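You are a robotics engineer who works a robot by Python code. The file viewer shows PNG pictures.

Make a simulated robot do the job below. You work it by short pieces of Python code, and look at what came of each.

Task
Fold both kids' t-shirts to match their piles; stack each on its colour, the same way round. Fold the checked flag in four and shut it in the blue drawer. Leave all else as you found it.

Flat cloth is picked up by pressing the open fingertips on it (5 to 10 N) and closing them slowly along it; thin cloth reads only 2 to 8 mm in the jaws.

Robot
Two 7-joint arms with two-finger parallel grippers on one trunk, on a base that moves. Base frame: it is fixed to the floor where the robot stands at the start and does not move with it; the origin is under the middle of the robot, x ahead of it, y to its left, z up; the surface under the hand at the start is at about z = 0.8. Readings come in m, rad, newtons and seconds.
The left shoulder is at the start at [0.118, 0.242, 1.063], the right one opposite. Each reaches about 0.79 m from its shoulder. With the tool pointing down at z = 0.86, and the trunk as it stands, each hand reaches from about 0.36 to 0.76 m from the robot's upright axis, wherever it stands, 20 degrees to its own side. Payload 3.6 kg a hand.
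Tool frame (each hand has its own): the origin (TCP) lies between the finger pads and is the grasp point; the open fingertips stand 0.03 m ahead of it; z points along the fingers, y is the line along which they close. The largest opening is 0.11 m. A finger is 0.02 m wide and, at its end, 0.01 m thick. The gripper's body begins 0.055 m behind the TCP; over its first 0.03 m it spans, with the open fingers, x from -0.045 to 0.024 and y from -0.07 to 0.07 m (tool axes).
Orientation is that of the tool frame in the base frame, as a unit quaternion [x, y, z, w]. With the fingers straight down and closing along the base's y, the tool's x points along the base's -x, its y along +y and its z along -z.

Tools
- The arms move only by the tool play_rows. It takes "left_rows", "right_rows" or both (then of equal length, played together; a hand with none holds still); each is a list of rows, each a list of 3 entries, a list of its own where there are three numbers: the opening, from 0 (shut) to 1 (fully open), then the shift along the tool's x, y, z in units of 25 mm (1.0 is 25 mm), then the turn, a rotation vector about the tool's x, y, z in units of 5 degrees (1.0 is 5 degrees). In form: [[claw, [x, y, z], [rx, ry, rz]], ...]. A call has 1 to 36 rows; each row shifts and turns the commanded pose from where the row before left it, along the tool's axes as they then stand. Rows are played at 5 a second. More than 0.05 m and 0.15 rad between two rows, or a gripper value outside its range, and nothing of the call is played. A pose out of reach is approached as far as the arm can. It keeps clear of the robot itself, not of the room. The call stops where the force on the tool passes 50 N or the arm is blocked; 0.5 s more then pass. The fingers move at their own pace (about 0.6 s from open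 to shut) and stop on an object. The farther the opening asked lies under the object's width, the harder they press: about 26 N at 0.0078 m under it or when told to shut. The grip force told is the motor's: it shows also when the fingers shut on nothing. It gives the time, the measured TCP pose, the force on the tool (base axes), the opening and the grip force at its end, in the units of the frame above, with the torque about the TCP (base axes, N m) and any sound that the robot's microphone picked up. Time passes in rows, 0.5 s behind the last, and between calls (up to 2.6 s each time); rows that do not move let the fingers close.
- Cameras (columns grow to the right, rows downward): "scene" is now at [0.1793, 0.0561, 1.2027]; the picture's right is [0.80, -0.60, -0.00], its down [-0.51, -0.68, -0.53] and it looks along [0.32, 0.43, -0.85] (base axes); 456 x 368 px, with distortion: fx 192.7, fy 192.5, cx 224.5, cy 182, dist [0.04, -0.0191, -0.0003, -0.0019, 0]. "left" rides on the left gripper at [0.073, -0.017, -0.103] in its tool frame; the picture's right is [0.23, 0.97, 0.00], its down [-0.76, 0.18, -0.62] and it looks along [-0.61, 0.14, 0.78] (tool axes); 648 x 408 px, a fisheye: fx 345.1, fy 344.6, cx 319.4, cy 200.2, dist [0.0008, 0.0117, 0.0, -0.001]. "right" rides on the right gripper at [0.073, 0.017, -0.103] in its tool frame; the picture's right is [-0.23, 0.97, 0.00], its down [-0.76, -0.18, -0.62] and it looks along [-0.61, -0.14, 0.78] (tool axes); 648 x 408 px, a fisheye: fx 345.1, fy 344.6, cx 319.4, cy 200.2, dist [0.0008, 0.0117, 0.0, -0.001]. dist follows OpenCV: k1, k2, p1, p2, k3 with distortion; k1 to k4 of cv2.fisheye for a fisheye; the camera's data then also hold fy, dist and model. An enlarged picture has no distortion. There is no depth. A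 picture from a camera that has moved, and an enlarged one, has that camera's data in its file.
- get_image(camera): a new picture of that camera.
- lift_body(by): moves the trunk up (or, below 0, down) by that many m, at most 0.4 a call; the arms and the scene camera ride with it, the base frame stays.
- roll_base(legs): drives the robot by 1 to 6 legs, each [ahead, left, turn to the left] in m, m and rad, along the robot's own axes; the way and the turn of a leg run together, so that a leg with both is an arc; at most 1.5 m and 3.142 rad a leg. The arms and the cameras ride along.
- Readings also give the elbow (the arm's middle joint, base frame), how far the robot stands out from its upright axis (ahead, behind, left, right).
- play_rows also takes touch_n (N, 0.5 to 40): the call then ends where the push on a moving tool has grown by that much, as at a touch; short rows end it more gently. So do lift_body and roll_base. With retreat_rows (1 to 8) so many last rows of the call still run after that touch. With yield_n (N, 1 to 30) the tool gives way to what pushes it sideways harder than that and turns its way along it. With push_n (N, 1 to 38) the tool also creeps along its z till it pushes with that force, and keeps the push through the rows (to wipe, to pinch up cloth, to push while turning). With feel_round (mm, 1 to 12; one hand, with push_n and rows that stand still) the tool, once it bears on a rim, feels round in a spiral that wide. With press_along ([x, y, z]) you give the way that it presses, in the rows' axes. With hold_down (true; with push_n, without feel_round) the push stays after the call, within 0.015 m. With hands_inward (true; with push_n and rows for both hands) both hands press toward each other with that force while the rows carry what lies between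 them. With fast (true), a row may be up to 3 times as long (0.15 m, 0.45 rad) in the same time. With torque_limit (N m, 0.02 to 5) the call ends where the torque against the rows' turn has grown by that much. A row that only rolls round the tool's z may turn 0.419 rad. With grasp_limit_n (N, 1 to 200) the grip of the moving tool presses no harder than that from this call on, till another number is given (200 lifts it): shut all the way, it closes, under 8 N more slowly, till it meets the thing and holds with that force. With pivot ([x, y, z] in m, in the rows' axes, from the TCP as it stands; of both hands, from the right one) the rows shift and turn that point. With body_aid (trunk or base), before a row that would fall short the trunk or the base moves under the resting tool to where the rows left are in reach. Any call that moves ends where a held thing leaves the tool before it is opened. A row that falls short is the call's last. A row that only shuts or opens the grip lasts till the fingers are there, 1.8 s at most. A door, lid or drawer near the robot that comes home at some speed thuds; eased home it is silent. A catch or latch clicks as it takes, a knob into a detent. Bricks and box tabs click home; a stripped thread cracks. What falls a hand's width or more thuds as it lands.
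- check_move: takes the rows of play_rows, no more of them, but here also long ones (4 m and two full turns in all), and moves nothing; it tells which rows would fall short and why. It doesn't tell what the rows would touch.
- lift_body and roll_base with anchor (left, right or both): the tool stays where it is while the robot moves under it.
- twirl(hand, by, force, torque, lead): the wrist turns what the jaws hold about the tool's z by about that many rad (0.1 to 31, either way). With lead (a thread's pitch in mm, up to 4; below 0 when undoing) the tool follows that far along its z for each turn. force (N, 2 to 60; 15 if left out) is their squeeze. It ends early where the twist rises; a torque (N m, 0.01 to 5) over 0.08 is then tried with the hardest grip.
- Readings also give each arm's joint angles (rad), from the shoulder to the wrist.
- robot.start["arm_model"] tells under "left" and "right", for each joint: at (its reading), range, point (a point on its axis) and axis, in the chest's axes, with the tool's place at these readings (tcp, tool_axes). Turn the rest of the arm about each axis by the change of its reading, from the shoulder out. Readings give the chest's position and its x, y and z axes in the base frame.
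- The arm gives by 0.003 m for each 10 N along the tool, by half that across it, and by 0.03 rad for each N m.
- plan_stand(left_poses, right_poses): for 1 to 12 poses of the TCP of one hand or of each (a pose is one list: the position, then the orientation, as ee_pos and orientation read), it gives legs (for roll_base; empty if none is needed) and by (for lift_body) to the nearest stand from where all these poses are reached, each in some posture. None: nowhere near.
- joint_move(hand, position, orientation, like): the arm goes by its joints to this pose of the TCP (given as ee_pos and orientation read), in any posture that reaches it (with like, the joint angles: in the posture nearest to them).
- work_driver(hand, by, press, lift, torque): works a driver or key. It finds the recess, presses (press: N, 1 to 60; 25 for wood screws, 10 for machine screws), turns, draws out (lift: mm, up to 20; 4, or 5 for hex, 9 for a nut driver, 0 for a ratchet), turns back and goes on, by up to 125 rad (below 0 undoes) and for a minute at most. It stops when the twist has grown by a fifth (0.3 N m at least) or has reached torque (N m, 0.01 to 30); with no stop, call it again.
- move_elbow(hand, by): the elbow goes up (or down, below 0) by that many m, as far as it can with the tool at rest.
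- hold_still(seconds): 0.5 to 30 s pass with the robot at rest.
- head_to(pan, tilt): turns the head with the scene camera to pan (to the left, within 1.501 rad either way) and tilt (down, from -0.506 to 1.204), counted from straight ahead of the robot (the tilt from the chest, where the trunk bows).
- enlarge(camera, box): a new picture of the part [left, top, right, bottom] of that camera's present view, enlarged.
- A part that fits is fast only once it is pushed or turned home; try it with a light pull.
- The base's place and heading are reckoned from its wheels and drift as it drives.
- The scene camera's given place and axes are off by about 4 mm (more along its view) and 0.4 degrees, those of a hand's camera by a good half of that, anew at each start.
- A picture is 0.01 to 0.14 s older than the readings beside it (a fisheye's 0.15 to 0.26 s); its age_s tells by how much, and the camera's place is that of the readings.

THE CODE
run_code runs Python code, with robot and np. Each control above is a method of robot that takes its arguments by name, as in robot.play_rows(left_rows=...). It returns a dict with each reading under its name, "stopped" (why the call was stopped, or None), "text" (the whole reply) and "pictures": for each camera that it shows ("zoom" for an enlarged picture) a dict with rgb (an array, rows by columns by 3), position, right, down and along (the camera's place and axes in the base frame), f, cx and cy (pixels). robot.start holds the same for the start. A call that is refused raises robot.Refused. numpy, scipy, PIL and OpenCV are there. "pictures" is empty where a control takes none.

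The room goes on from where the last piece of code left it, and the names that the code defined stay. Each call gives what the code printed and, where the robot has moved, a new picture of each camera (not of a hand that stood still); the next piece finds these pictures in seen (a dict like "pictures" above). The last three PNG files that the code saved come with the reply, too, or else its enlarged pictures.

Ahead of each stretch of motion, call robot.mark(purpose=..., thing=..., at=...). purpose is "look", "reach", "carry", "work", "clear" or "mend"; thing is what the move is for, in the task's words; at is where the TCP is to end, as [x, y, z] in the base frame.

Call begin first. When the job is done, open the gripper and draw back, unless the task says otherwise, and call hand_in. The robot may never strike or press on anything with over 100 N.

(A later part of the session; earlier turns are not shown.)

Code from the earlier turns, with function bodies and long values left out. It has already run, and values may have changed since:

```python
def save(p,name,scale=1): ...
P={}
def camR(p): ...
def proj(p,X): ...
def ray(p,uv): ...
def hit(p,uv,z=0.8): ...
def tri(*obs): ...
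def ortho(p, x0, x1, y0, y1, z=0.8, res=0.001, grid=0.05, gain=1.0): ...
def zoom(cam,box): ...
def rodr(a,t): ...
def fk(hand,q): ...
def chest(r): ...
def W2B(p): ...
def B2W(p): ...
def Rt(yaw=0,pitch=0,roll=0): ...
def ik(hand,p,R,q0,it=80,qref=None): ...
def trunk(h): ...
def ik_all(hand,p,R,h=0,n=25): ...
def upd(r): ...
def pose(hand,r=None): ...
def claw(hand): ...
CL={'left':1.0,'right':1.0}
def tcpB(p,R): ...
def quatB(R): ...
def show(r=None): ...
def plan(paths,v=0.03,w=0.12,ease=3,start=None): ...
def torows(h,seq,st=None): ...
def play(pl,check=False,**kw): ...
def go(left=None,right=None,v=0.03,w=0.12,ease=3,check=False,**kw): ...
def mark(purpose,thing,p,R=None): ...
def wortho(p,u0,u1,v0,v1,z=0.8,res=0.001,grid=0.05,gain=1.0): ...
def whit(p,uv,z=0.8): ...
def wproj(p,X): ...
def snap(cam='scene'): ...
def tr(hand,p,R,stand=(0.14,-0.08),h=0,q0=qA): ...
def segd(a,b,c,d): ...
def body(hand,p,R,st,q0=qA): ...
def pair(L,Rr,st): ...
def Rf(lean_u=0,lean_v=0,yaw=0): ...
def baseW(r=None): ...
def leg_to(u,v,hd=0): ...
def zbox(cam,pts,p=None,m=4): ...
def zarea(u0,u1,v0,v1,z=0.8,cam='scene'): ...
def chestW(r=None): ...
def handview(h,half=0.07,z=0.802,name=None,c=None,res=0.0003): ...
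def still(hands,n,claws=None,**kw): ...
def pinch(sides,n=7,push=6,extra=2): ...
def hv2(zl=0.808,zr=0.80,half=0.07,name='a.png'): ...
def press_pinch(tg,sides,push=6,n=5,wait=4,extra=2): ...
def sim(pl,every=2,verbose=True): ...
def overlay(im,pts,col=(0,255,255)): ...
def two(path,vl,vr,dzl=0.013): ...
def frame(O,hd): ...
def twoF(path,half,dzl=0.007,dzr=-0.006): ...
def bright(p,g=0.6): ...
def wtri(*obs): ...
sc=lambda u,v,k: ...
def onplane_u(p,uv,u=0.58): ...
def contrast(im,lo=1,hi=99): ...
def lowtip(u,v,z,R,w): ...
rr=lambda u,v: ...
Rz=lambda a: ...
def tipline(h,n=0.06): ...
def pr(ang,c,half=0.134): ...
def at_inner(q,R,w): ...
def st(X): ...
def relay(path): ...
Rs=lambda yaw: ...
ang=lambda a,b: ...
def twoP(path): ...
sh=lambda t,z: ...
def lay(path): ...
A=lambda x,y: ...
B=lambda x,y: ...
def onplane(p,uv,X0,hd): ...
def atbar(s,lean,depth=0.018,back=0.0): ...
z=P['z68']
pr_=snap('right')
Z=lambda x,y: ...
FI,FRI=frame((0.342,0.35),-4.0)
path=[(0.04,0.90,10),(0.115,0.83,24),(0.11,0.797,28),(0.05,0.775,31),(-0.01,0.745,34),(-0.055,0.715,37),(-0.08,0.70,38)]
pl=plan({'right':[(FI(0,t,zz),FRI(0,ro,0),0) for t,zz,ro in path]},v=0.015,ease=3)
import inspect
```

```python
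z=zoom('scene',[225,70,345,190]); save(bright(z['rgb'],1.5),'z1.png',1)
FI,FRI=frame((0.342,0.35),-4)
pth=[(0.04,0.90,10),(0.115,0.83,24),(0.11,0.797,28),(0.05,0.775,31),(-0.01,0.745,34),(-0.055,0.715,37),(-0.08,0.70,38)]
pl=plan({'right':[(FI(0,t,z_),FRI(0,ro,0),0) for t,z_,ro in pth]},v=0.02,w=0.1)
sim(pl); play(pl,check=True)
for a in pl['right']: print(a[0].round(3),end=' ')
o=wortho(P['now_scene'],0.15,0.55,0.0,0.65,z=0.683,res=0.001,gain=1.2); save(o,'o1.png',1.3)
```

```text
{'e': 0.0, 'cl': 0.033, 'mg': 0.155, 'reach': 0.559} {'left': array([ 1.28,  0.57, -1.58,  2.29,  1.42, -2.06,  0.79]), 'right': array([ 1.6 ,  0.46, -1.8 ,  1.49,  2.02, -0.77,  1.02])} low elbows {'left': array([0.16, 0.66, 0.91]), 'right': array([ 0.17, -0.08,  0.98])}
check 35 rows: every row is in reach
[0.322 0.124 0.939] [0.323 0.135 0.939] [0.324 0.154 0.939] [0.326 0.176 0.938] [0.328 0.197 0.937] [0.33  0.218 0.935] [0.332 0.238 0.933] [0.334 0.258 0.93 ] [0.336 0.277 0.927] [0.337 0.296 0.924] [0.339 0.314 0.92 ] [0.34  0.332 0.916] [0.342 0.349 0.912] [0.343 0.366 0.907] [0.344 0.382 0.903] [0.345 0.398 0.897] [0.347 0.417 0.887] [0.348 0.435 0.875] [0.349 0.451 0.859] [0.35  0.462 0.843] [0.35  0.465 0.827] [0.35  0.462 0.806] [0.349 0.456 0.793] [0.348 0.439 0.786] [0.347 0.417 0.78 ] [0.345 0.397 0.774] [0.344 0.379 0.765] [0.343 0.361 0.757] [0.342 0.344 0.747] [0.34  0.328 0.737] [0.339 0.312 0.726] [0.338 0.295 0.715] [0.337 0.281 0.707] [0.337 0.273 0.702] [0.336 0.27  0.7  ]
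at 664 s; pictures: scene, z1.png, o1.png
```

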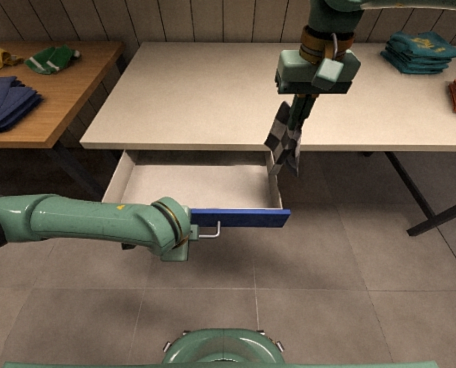

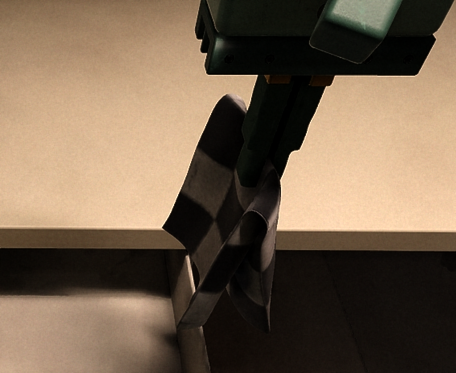

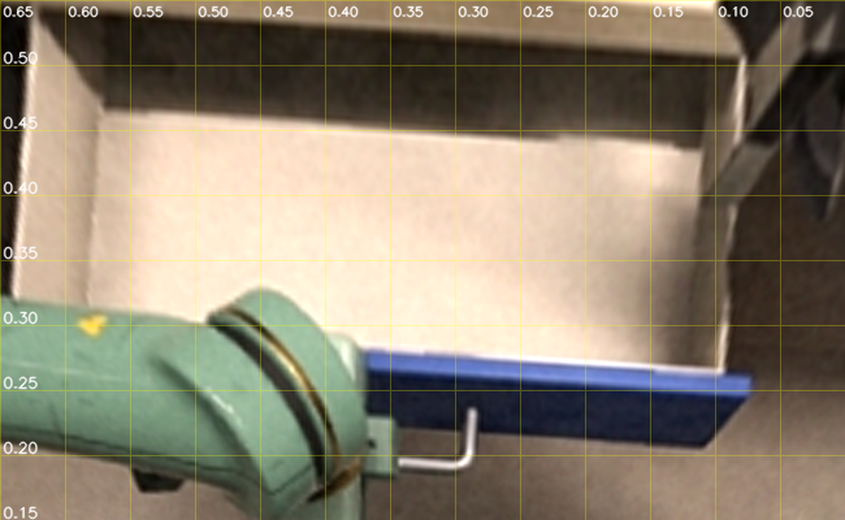

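```python
mark('carry','checked flag into the blue drawer',FI(0,-0.08,0.70),FRI(0,38,0))
pl=plan({'right':[(FI(0,t,z_),FRI(0,ro,0),0) for t,z_,ro in pth[:4]]},v=0.02,w=0.1)
pL,RL=pose('left'); N=len(pl['right'])
pl['left']=[(pL+np.array([0.003,0.0005,0.002])*min(1,(k+1)/8),RL,CL['left']) for k in range(N)]
r=play(pl); show()
z=zoom('scene',[130,90,290,230]); save(bright(z['rgb'],1.3),'z1.png',2)
```

```text
t 670.2 stopped None base [-0.2582, 0.2553, 0.109] chest [-0.1582, 0.2685, 1.0639]
  left tip [0.194 0.369 0.703] z [ 0.26 -0.01 -0.97] x [0.07 1.   0.  ] w 0.0153 gf 4.4 F [9.3, 1.0, 5.4] q [ 1.29  0.57 -1.58  2.29  1.44 -2.06  0.79] el [0.17 0.66 0.91]
  right tip [0.345 0.4   0.775] z [ 0.04  0.51 -0.86] x [-1.    0.07 -0.  ] w 0.0027 gf 25.8 F [1.4, -0.8, 1.4] q [ 1.8   0.06 -1.81  1.3   2.05 -0.95  1.4 ] el [0.2  0.04 1.04]
  >> ["left joints allow a turn about the tool's z of: [3.84, -2.269]", "right joints allow a turn about the tool's z of: [2.094, -4.538]"]
at 670 s; pictures: scene, right, z1.png
```

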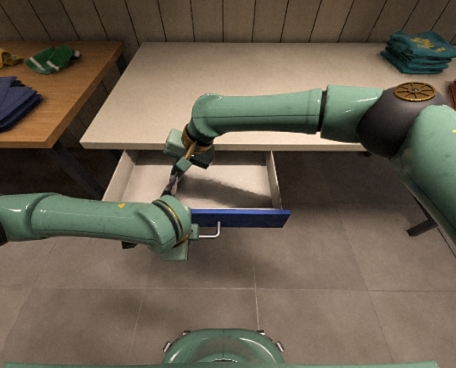

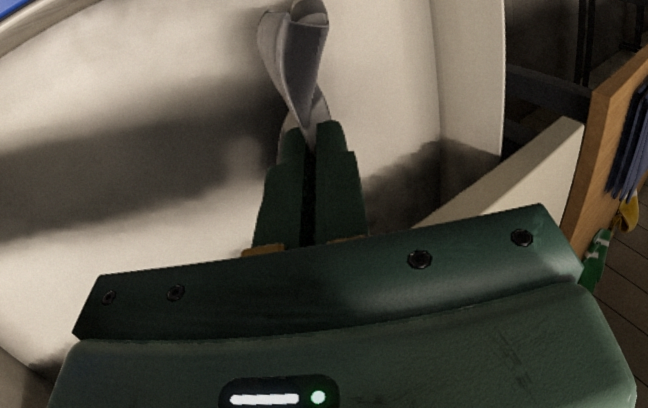

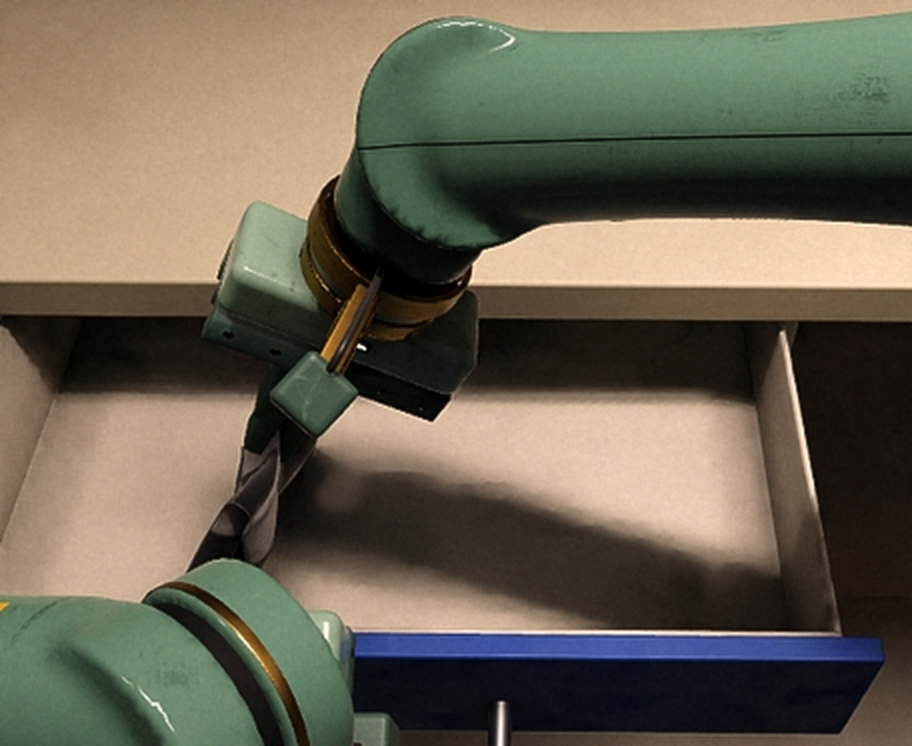

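```python
z=zoom('scene',[150,150,210,205]); save(bright(z['rgb'],1.8),'z1.png',2); P['d1s']=z
z2=zoom('right',[220,0,400,170]); save(bright(z2['rgb'],1.6),'z2.png',1.8); P['d1r']=z2
l=snap('left'); save(bright(l['rgb'],1.5),'l.png',1.5)
```

```text
at 670 s; pictures: z1.png, z2.png, l.png
```

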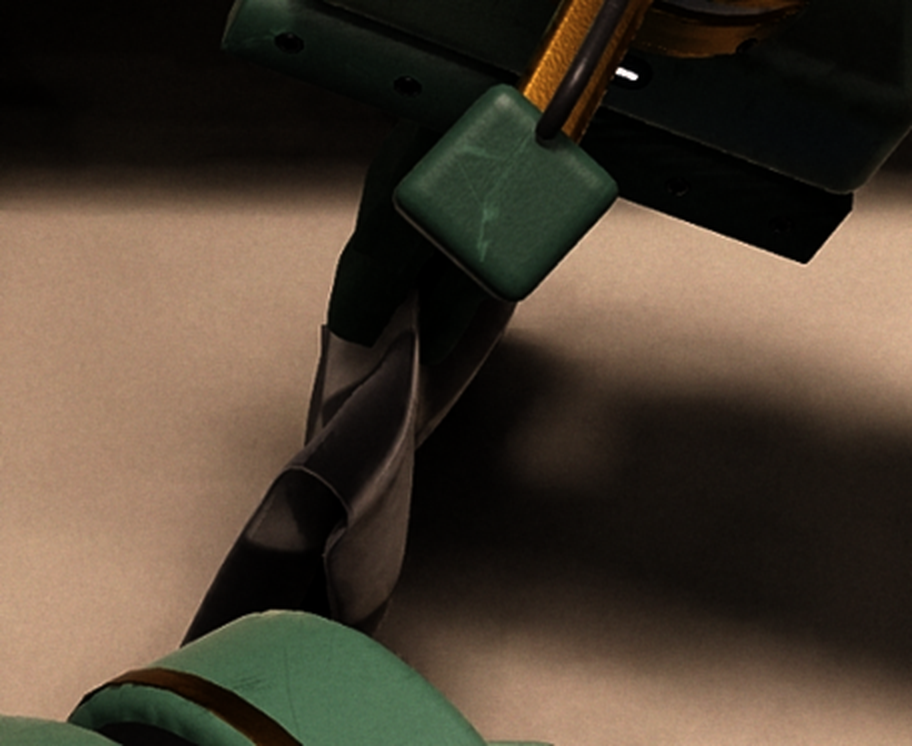

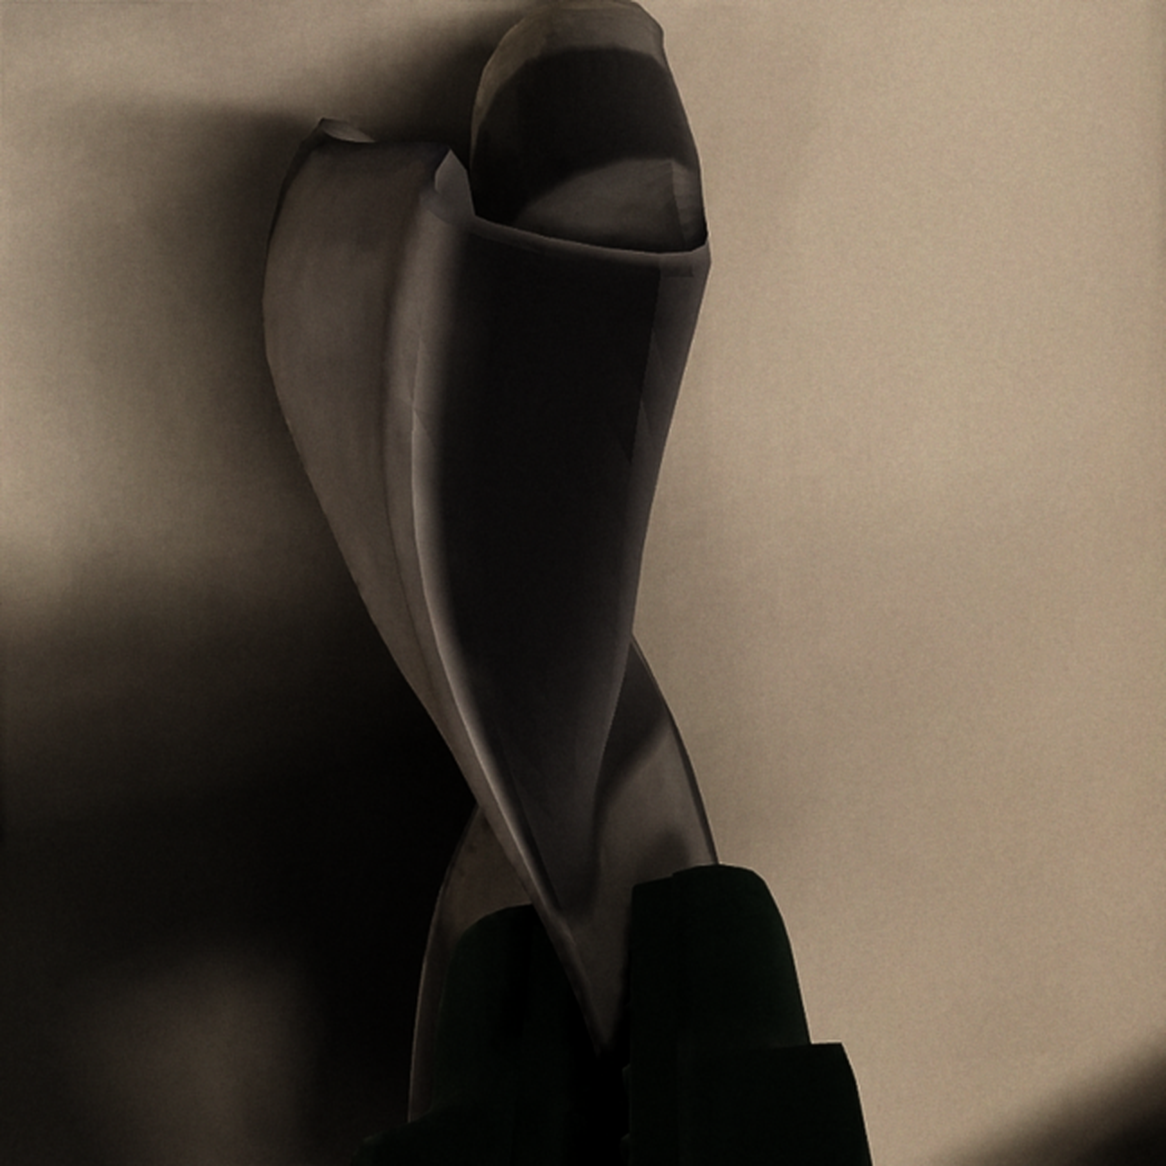

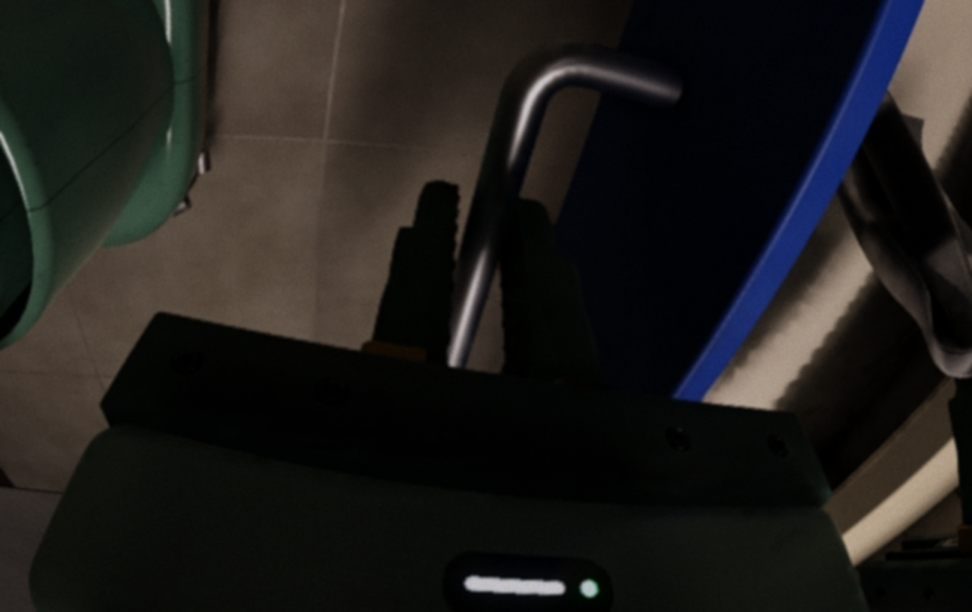

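```python
pth2=[(0.0,0.748,34),(-0.04,0.72,37),(-0.065,0.703,38)]
mark('carry','checked flag into the blue drawer',FI(0,-0.065,0.703),FRI(0,38,0))
pl=plan({'right':[(FI(0,t,z_),FRI(0,ro,0),0) for t,z_,ro in pth2]},v=0.014,w=0.1,ease=2)
r=play(pl); show()
z=zoom('scene',[160,140,260,225]); save(bright(z['rgb'],1.6),'z1.png',2); P['d2s']=z
z2=zoom('right',[200,0,460,200]); save(bright(z2['rgb'],1.8),'z2.png',1.6); P['d2r']=z2
l=snap('left'); save(bright(l['rgb'],1.5),'l.png',1.5)
```

```text
t 673.2 stopped None base [-0.2582, 0.2553, 0.109] chest [-0.1585, 0.2685, 1.0645]
  left tip [0.194 0.369 0.703] z [ 0.26 -0.01 -0.97] x [0.07 1.   0.  ] w 0.0153 gf 4.5 F [9.1, 1.1, 5.4] q [ 1.29  0.57 -1.58  2.28  1.44 -2.06  0.79] el [0.17 0.66 0.91]
  right tip [0.337 0.285 0.702] z [ 0.04  0.61 -0.79] x [-1.    0.07  0.  ] w 0.0027 gf 25.9 F [2.0, -0.8, 1.6] q [ 1.58  0.42 -1.78  1.48  2.   -0.79  1.06] el [ 0.17 -0.07  0.98]
  >> ["right joints allow a turn about the tool's z of: [2.618, -4.189]"]
at 675 s; pictures: scene, right, z1.png, z2.png, l.png
```

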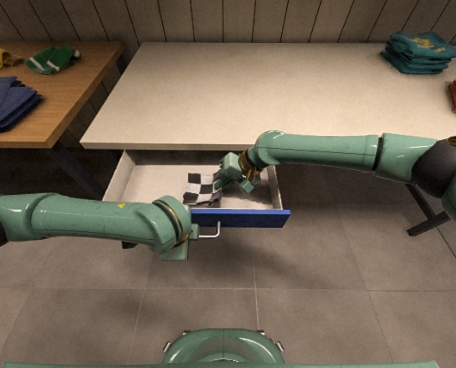

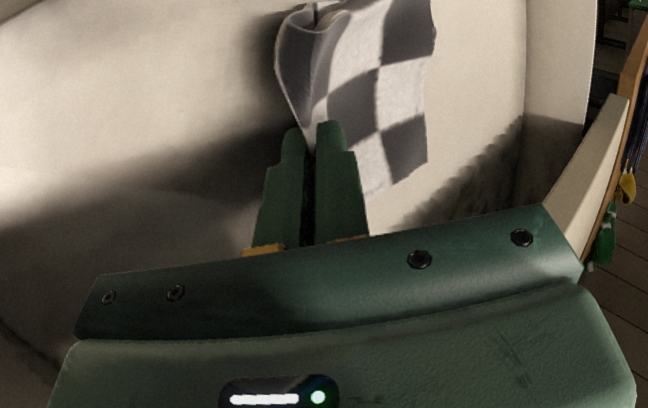

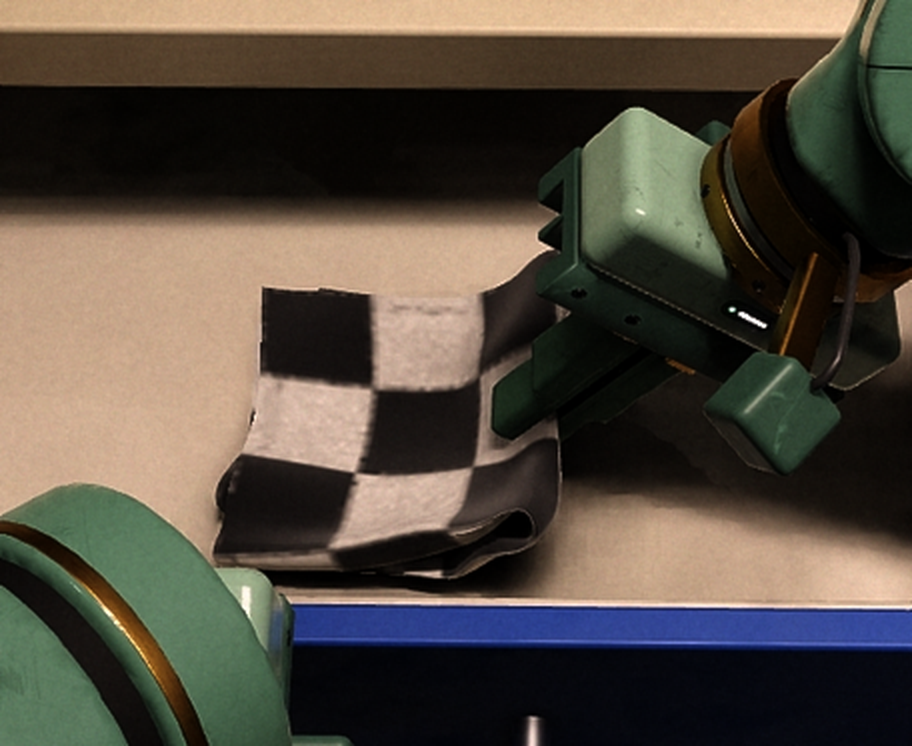

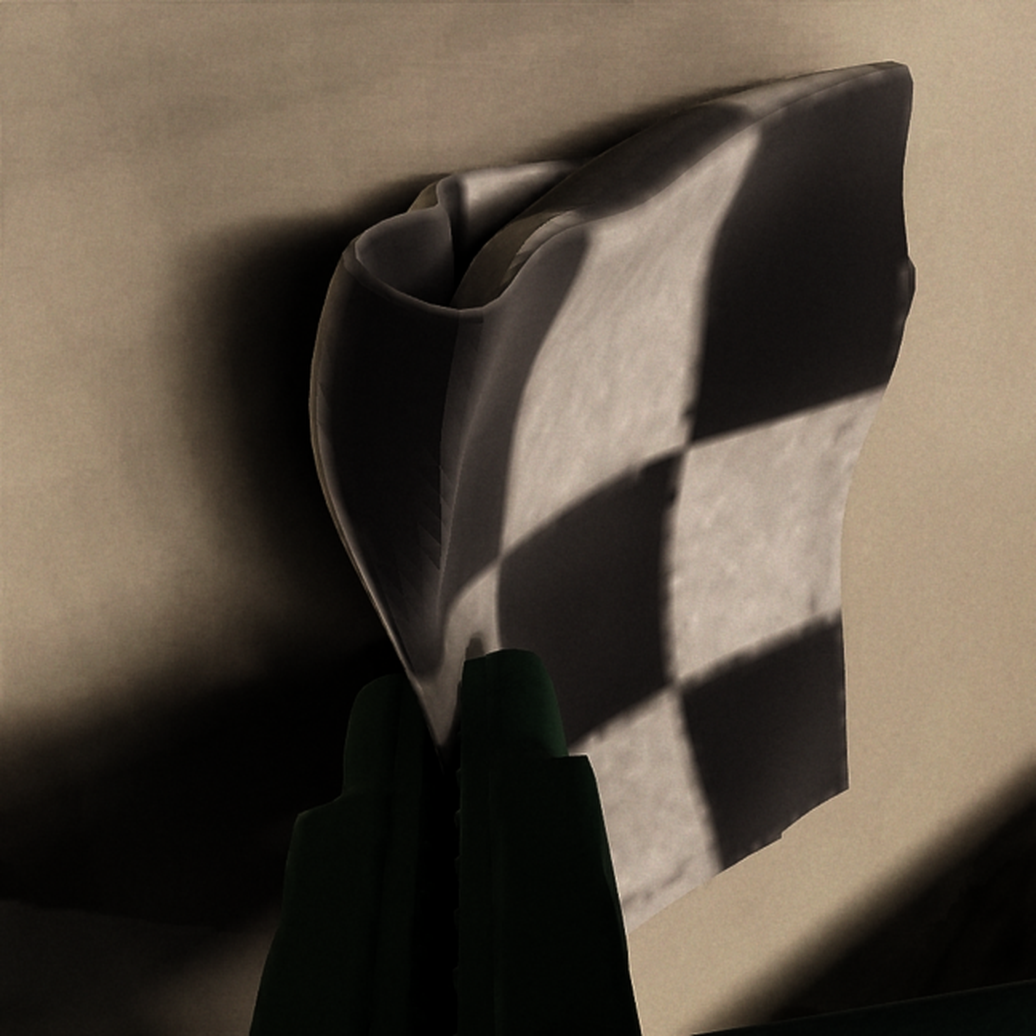

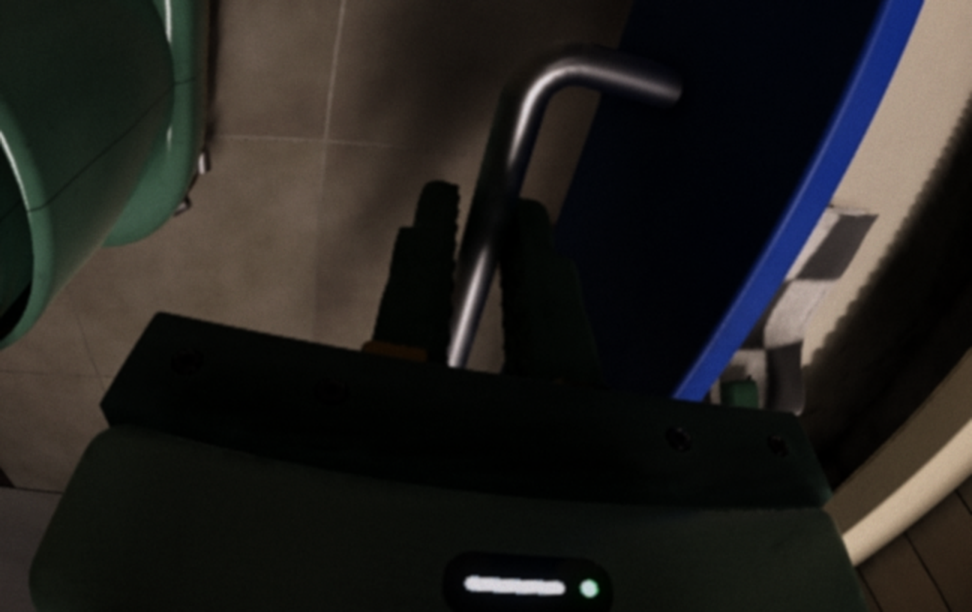

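```python
for a,b in [((263,289),(848,789)),((374,387),(674,688)),((357,473),(689,446)),((214,558),(908,66))]:
    print(wtri((P['d2s'],np.array(a)/2),(P['d2r'],np.array(b)/1.6)))
```

```text
(array([0.422, 0.384, 0.677]), [array([-0.1,  0.4]), array([0.3, 0.8])])
(array([0.369, 0.34 , 0.68 ]), [array([-0.1,  1.2]), array([1.7, 2.9])])
(array([0.327, 0.344, 0.688]), [array([0.1, 0.6]), array([1.3, 1.6])])
(array([0.292, 0.392, 0.693]), [array([0.1, 0.3]), array([0.6, 0.8])])
at 675 s; pictures: none, as the robot has not moved
```

```python
mark('clear','checked flag',FI(0,-0.105,0.775),FRI(0,22,0))
pl=plan({'right':[(FI(0,-0.070,0.698),FRI(0,38,0),0.0),(FI(0,-0.076,0.695),FRI(0,37,0),0.018/0.11),(FI(0,-0.092,0.712),FRI(0,34,0),0.022/0.11),(FI(0,-0.105,0.775),FRI(0,22,0),0.022/0.11)]},v=0.006,w=0.1,ease=1)
seq=pl['right']
# quicker once the fingers are off the cloth
k=next(i for i,a in enumerate(seq) if a[0][2]>0.716)
seq=seq[:k]+seq[k+1:-1:2]+[seq[-1]]
for a in seq: print(a[0].round(3),round(a[2]*110,1))
r=play({'right':seq}); show()
z=zoom('scene',[165,150,245,220]); save(bright(z['rgb'],1.4),'z1.png',2); P['d3s']=z
P['d3r']=snap('right'); save(bright(P['d3r']['rgb'],1.4),'r.png',1.5)
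```

```text
[0.337 0.283 0.7  ] 0.0
[0.337 0.278 0.697] 6.2
[0.337 0.273 0.695] 18.2
[0.336 0.269 0.697] 19.2
[0.336 0.264 0.702] 20.1
[0.336 0.261 0.707] 21.1
[0.336 0.258 0.712] 22.0
[0.335 0.254 0.722] 22.0
[0.335 0.251 0.732] 22.0
[0.335 0.249 0.742] 22.0
[0.335 0.247 0.754] 22.0
[0.335 0.246 0.766] 22.0
[0.335 0.245 0.775] 22.0
t 677.7 stopped None base [-0.2582, 0.2553, 0.109] chest [-0.1582, 0.2685, 1.0638]
  left tip [0.194 0.369 0.703] z [ 0.26 -0.01 -0.97] x [0.07 1.   0.  ] w 0.0153 gf 5.0 F [8.8, 1.6, 5.2] q [ 1.29  0.57 -1.58  2.29  1.44 -2.06  0.79] el [0.17 0.66 0.91]
  right tip [0.335 0.245 0.776] z [ 0.03  0.38 -0.93] x [-1.    0.07 -0.  ] w 0.0225 gf 0.0 F [1.4, -0.6, 0.6] q [ 1.91  0.42 -1.9   1.62  2.07 -1.06  1.39] el [ 0.18 -0.07  1.07]
  >> ["right joints allow a turn about the tool's z of: [2.269, -4.538]"]
at 678 s; pictures: scene, right, z1.png, r.png
```

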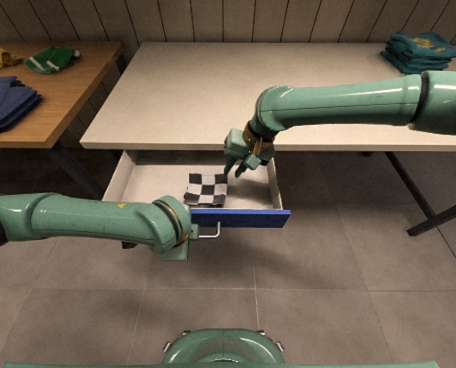

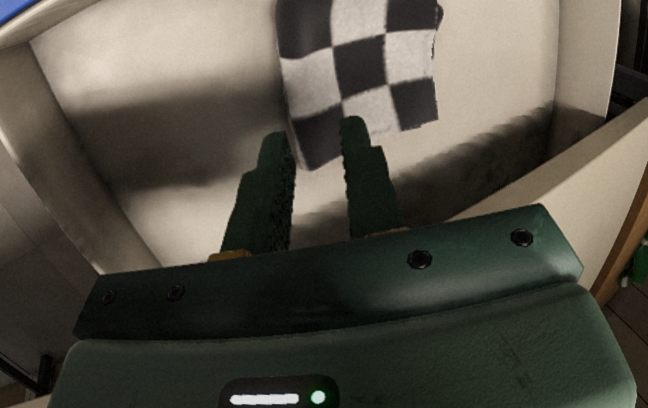

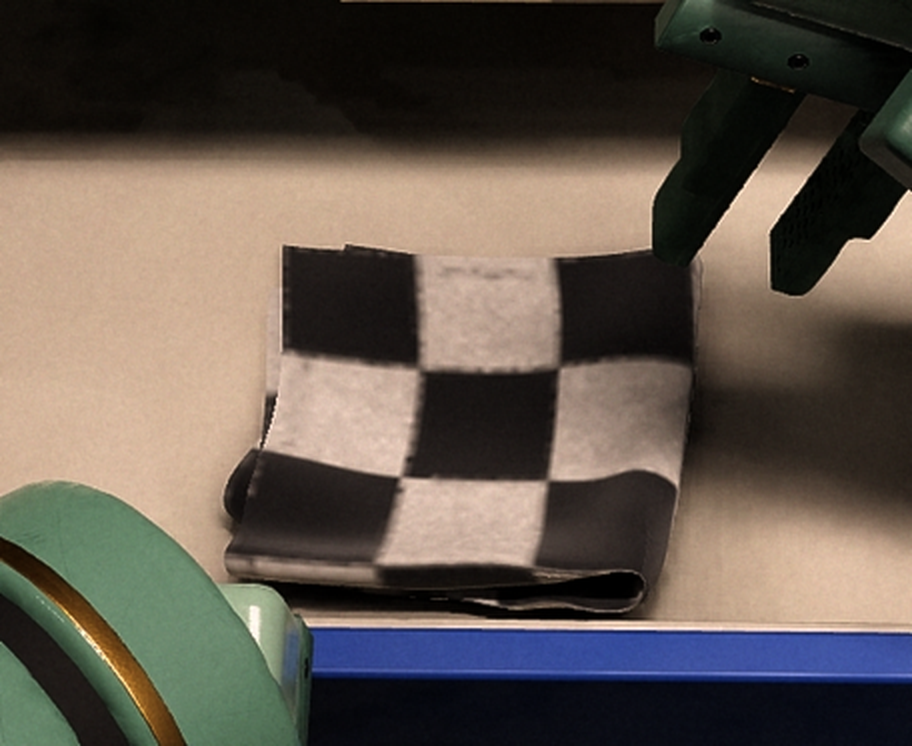

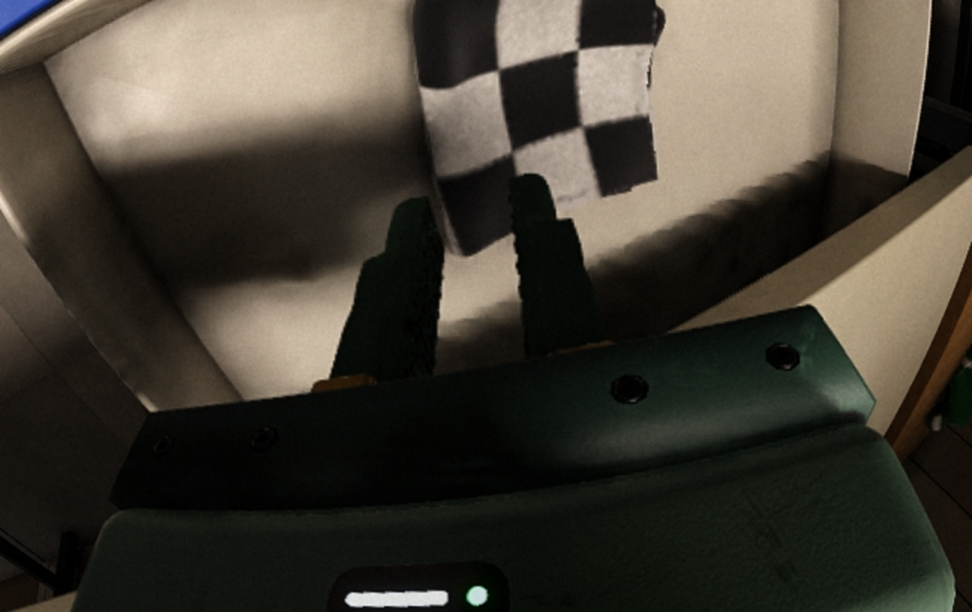

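```python
z=zoom('scene',[176,180,236,215]); save(bright(z['rgb'],2.0),'z1.png',2.4); P['d3s2']=z
z2=zoom('right',[260,0,460,190]); save(bright(z2['rgb'],1.8),'z2.png',1.4); P['d3r2']=z2
o=wortho(P['d3s'],0.25,0.47,0.22,0.44,z=0.683,res=0.00025,grid=0.02,gain=1.3); save(o,'o1.png',1)
```

```text
at 678 s; pictures: z1.png, z2.png, o1.png
```

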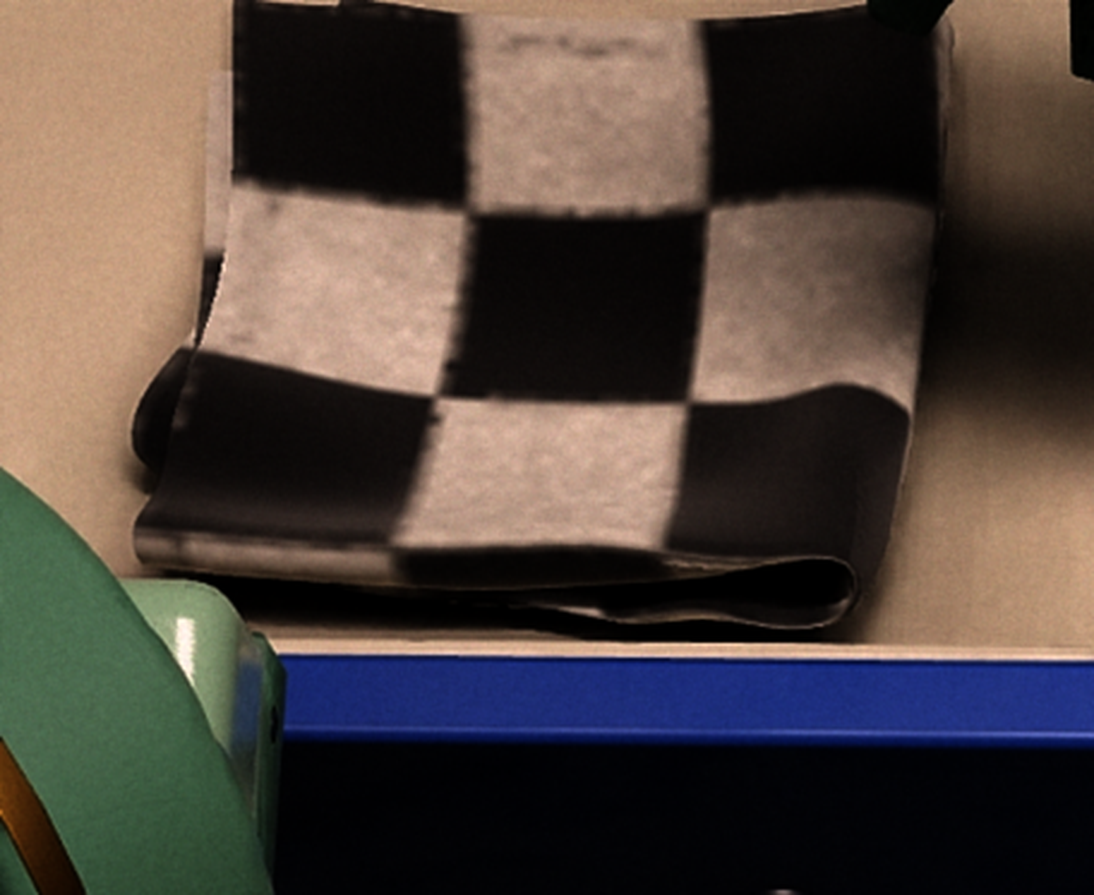

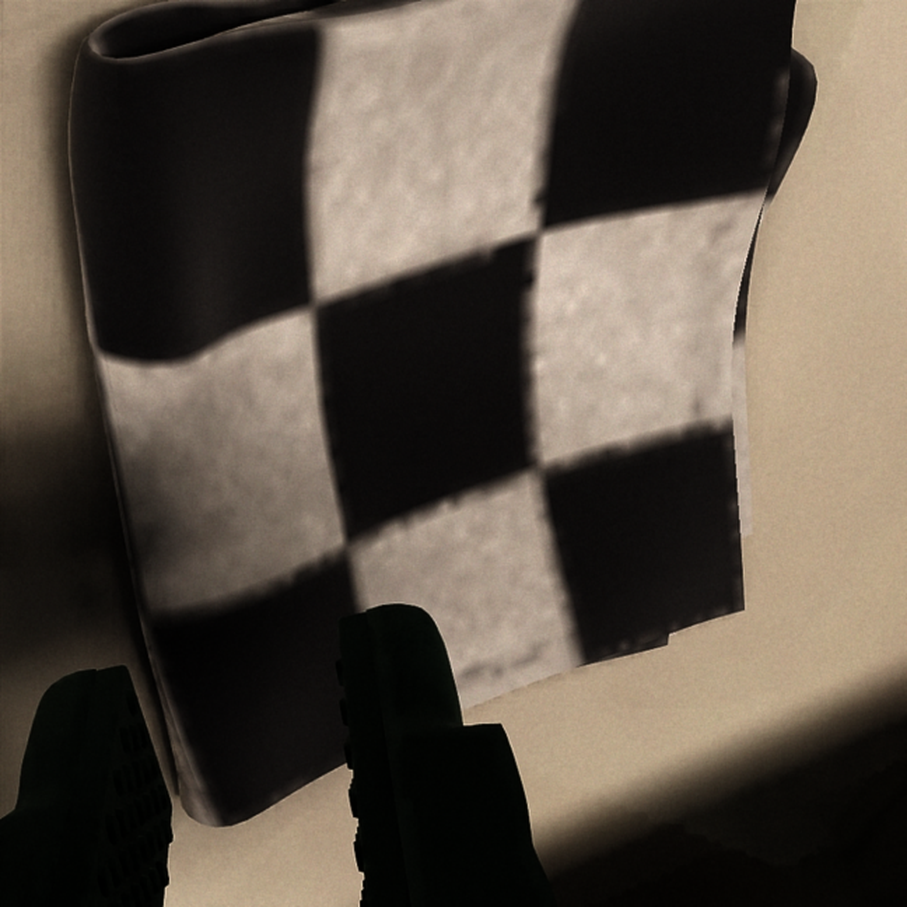

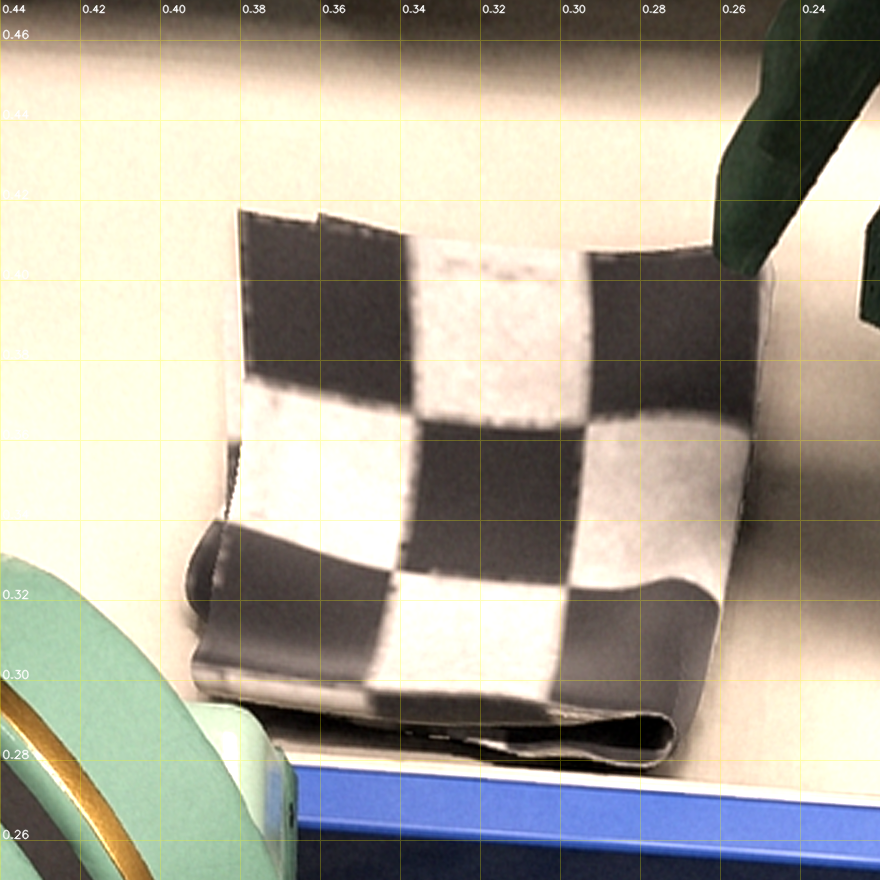

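```python
for n,a,b in [('far-left corner',(234,2),(744,609)),('x1',(470,210),(541,468)),('x2',(708,211),(346,541)),('x3',(437,398),(540,232)),('x4',(689,402),(314,304)),('left mid',(197,347),(769,190)),('ridge',(850,384),(150,360)),('loop',(838,559),(112,57)),('left 1/3',(233,180),(731,424))]:
    print(n,wtri((P['d3s2'],np.array(a)/2.4),(P['d3r2'],np.array(b)/1.4)))
```

```text
far-left corner (array([0.421, 0.381, 0.677]), [array([0. , 0.1]), array([0.1, 0.3])])
x1 (array([0.367, 0.336, 0.681]), [array([0.4, 0.7]), array([1., 1.])])
x2 (array([0.362, 0.293, 0.684]), [array([0.6, 0.8]), array([1.4, 1.1])])
x3 (array([0.326, 0.341, 0.685]), [array([0.3, 0.4]), array([0.7, 0.6])])
x4 (array([0.321, 0.297, 0.687]), [array([0.7, 0.7]), array([1.5, 0.9])])
left mid (array([0.333, 0.381, 0.693]), [array([0.5, 1. ]), array([1.4, 1.4])])
ridge (array([0.318, 0.269, 0.692]), [array([4.3, 3.3]), array([9.6, 3.3])])
loop (array([0.278, 0.273, 0.706]), [array([3.2, 2. ]), array([7.9, 2.4])])
left 1/3 (array([0.377, 0.379, 0.681]), [array([0.3, 0.7]), array([0.9, 1.1])])
at 678 s; pictures: none, as the robot has not moved
```

```python
z2=zoom('right',[265,0,345,40]); save(bright(z2['rgb'],2.2),'z2.png',1.4); P['d3r3']=z2
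z=zoom('scene',[200,192,232,212]); save(bright(z['rgb'],2.4),'z1.png',2); P['d3s3']=z
print(z2['rgb'].shape,z['rgb'].shape)
print(wtri((P['d3s2'],np.array((665,548))/2.4),(P['d3r2'],np.array((322,29))/1.4)))
# epipolar matching of the rim
rimS=[(700,560),(760,560),(800,558),(838,559),(852,572),(857,592),(848,612),(825,624),(790,628),(740,620),(700,614),(650,616),(603,614)]
rimR=np.array([(290,28),(240,33),(200,41),(160,52),(125,58),(103,57),(90,48),(92,38),(110,27),(140,18),(175,13),(210,10),(250,2)],float)
tt=np.linspace(0,len(rimR)-1,120); rr=np.c_[np.interp(tt,range(len(rimR)),rimR[:,0]),np.interp(tt,range(len(rimR)),rimR[:,1])]
for a in rimS:
    res=[wtri((P['d3s2'],np.array(a)/2.4),(P['d3r2'],b/1.4)) for b in rr]
    e=np.array([np.abs(x[1][1]).sum() for x in res])
    loc=[i for i in range(1,len(e)-1) if e[i]<=e[i-1] and e[i]<e[i+1] and e[i]<4]
    print(a,[(res[i][0].round(3),rr[i].round(),round(e[i],1)) for i in loc])
```

```text
(648, 648, 3) (373, 456, 3)
(array([0.283, 0.302, 0.704]), [array([0.1, 0. ]), array([0.2, 0.2])])
(700, 560) [(array([0.281, 0.296, 0.702]), array([280.,  29.]), np.float64(0.2))]
(760, 560) [(array([0.279, 0.287, 0.705]), array([219.,  37.]), np.float64(0.2)), (array([0.276, 0.287, 0.711]), array([226.,   7.]), np.float64(0.5))]
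(800, 558) [(array([0.278, 0.28 , 0.707]), array([179.,  47.]), np.float64(0.6)), (array([0.275, 0.28 , 0.714]), array([185.,  12.]), np.float64(0.2))]
(838, 559) [(array([0.277, 0.274, 0.707]), array([134.,  56.]), np.float64(0.5)), (array([0.273, 0.274, 0.715]), array([143.,  18.]), np.float64(0.1))]
(852, 572) [(array([0.277, 0.272, 0.704]), array([111.,  57.]), np.float64(0.2)), (array([0.273, 0.272, 0.71 ]), array([118.,  25.]), np.float64(0.5))]
(857, 592) [(array([0.276, 0.271, 0.699]), array([93., 50.]), np.float64(0.2)), (array([0.274, 0.272, 0.702]), array([97., 35.]), np.float64(0.3))]
(848, 612) [(array([0.275, 0.273, 0.693]), array([91., 43.]), np.float64(0.1)), (array([0.275, 0.273, 0.694]), array([92., 38.]), np.float64(0.2))]
(825, 624) [(array([0.278, 0.277, 0.684]), array([104.,  57.]), np.float64(0.2)), (array([0.275, 0.277, 0.691]), array([109.,  27.]), np.float64(0.2))]
(790, 628) [(array([0.28 , 0.282, 0.681]), array([138.,  56.]), np.float64(0.6)), (array([0.275, 0.282, 0.689]), array([143.,  18.]), np.float64(0.5))]
(740, 620) [(array([0.281, 0.291, 0.682]), array([191.,  43.]), np.float64(0.5)), (array([0.277, 0.29 , 0.69 ]), array([199.,  11.]), np.float64(0.4))]
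(700, 614) [(array([0.282, 0.297, 0.683]), array([236.,  34.]), np.float64(0.4)), (array([0.278, 0.297, 0.69 ]), array([246.,   3.]), np.float64(0.5))]
(650, 616) [(array([0.284, 0.306, 0.68 ]), array([280.,  29.]), np.float64(0.7))]
(603, 614) []
at 678 s; pictures: z2.png, z1.png
```

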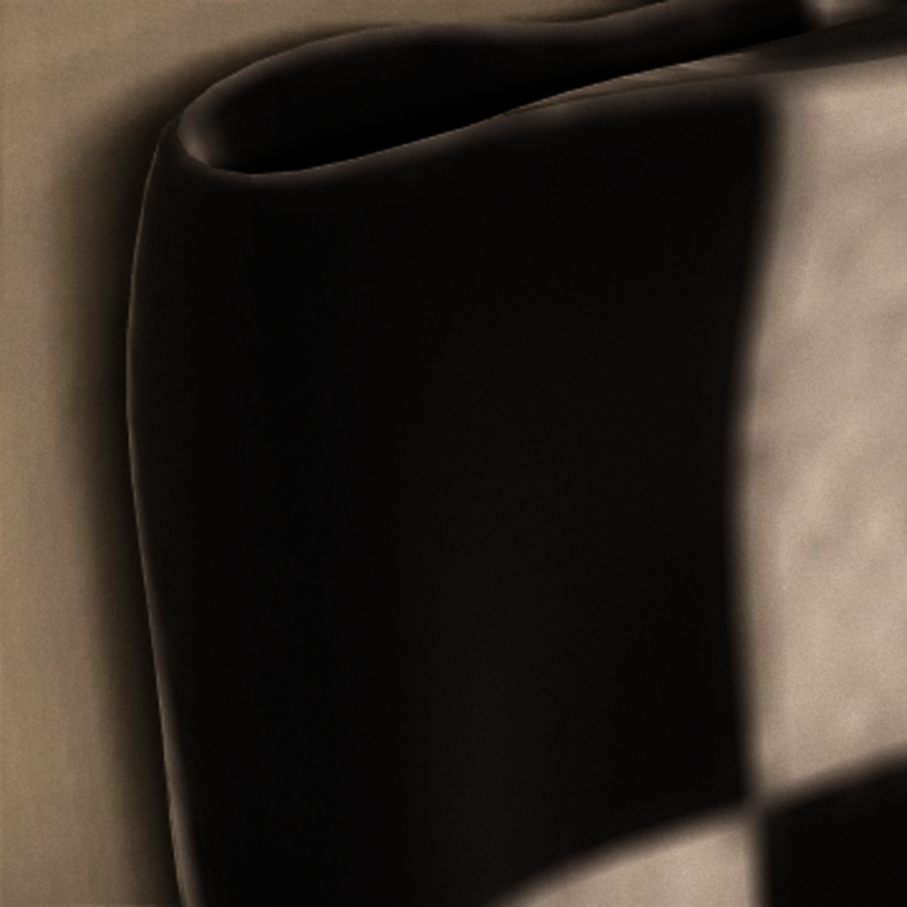

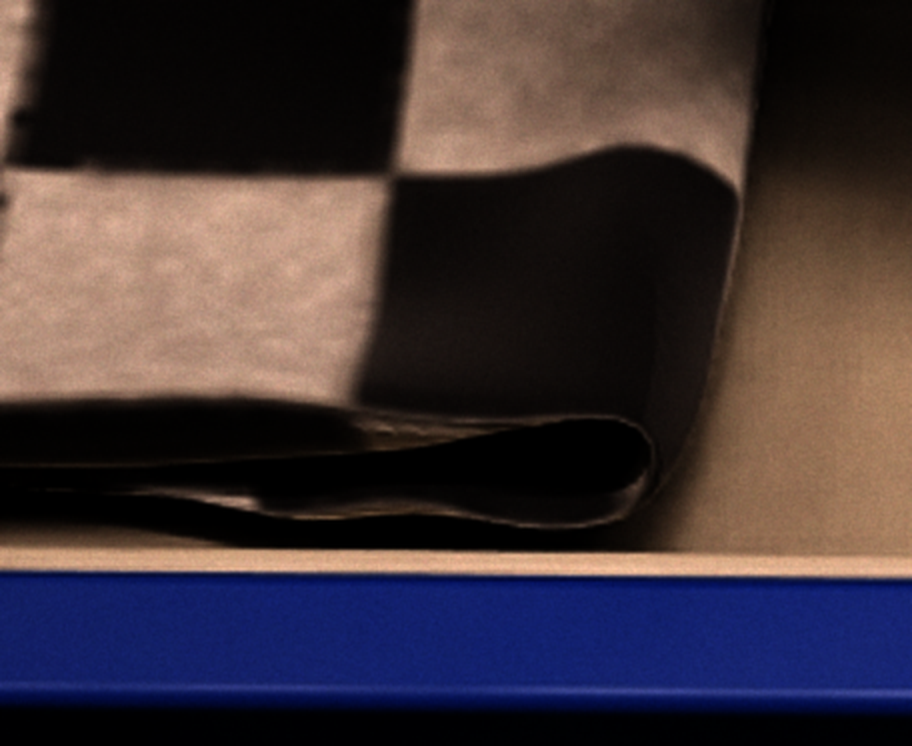

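```python
Rp=FRI(-24,4,0); cp=0.032/0.11
tp=np.array([0.290,0.303,0.68])
pl=plan({'right':[(np.array([0.305,0.285,0.752]),FRI(-16,10,0),cp),(tp+[0.002,0,0.035],Rp,cp)]},v=0.02,w=0.12,ease=2)
pl2={'right':pl['right']+[(tp+[0,0,0.035-0.007*k],Rp,cp) for k in range(1,6)]}
sim(pl2,every=1); play(pl2,check=True)
pL,RL=pose('left')
Lpts=np.array([pL+RL@[x,y,-d] for x in np.linspace(-0.047,0.026,6) for y in np.linspace(-0.075,0.075,9) for d in np.linspace(0.085,0.16,6)])
for p,R in pl2['right']and[(a[0],a[1]) for a in pl2['right']]:
    cam=p+R@[0.073,0.017,-0.133]
    B=np.array([p+R@[x,y,-d] for x in (-0.047,0.026) for y in (-0.075,0.075) for d in (0.085,0.12,0.16)])
    print(p.round(3),'cam',cam.round(3),'cam-left',round(np.linalg.norm(Lpts-cam,axis=1).min()-0.026,3),'body u',B[:,0].min().round(3),B[:,0].max().round(3),'zmin',B[:,2].min().round(3))
```

```text
{'e': 0.0, 'cl': 0.037, 'mg': 0.229, 'reach': 0.568} {'left': array([ 1.29,  0.57, -1.58,  2.28,  1.44, -2.06,  0.79]), 'right': array([ 1.69, -0.1 , -2.  ,  0.88,  2.58, -1.61,  1.34])} low elbows {'left': array([0.17, 0.66, 0.91]), 'right': array([0.2 , 0.09, 1.  ])}
check 13 rows: every row is in reach
[0.332 0.249 0.775] cam [0.259 0.221 0.906] cam-left 0.084 body u 0.3 0.384 zmin 0.826
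[0.325 0.259 0.771] cam [0.261 0.235 0.908] cam-left 0.072 body u 0.298 0.386 zmin 0.824
[0.316 0.271 0.765] cam [0.264 0.254 0.907] cam-left 0.057 body u 0.296 0.39 zmin 0.819
[0.308 0.281 0.756] cam [0.268 0.271 0.903] cam-left 0.046 body u 0.297 0.395 zmin 0.811
[0.301 0.29  0.746] cam [0.272 0.286 0.895] cam-left 0.037 body u 0.296 0.399 zmin 0.8
[0.296 0.297 0.732] cam [0.275 0.299 0.883] cam-left 0.032 body u 0.296 0.401 zmin 0.786
[0.293 0.302 0.719] cam [0.279 0.308 0.871] cam-left 0.029 body u 0.297 0.403 zmin 0.773
[0.292 0.303 0.715] cam [0.28  0.31  0.867] cam-left 0.029 body u 0.297 0.404 zmin 0.768
[0.29  0.303 0.708] cam [0.278 0.31  0.86 ] cam-left 0.025 body u 0.295 0.402 zmin 0.761
[0.29  0.303 0.701] cam [0.278 0.31  0.853] cam-left 0.024 body u 0.295 0.402 zmin 0.754
[0.29  0.303 0.694] cam [0.278 0.31  0.846] cam-left 0.021 body u 0.295 0.402 zmin 0.747
[0.29  0.303 0.687] cam [0.278 0.31  0.839] cam-left 0.02 body u 0.295 0.402 zmin 0.74
[0.29  0.303 0.68 ] cam [0.278 0.31  0.832] cam-left 0.018 body u 0.295 0.402 zmin 0.733
at 678 s; pictures: scene
```

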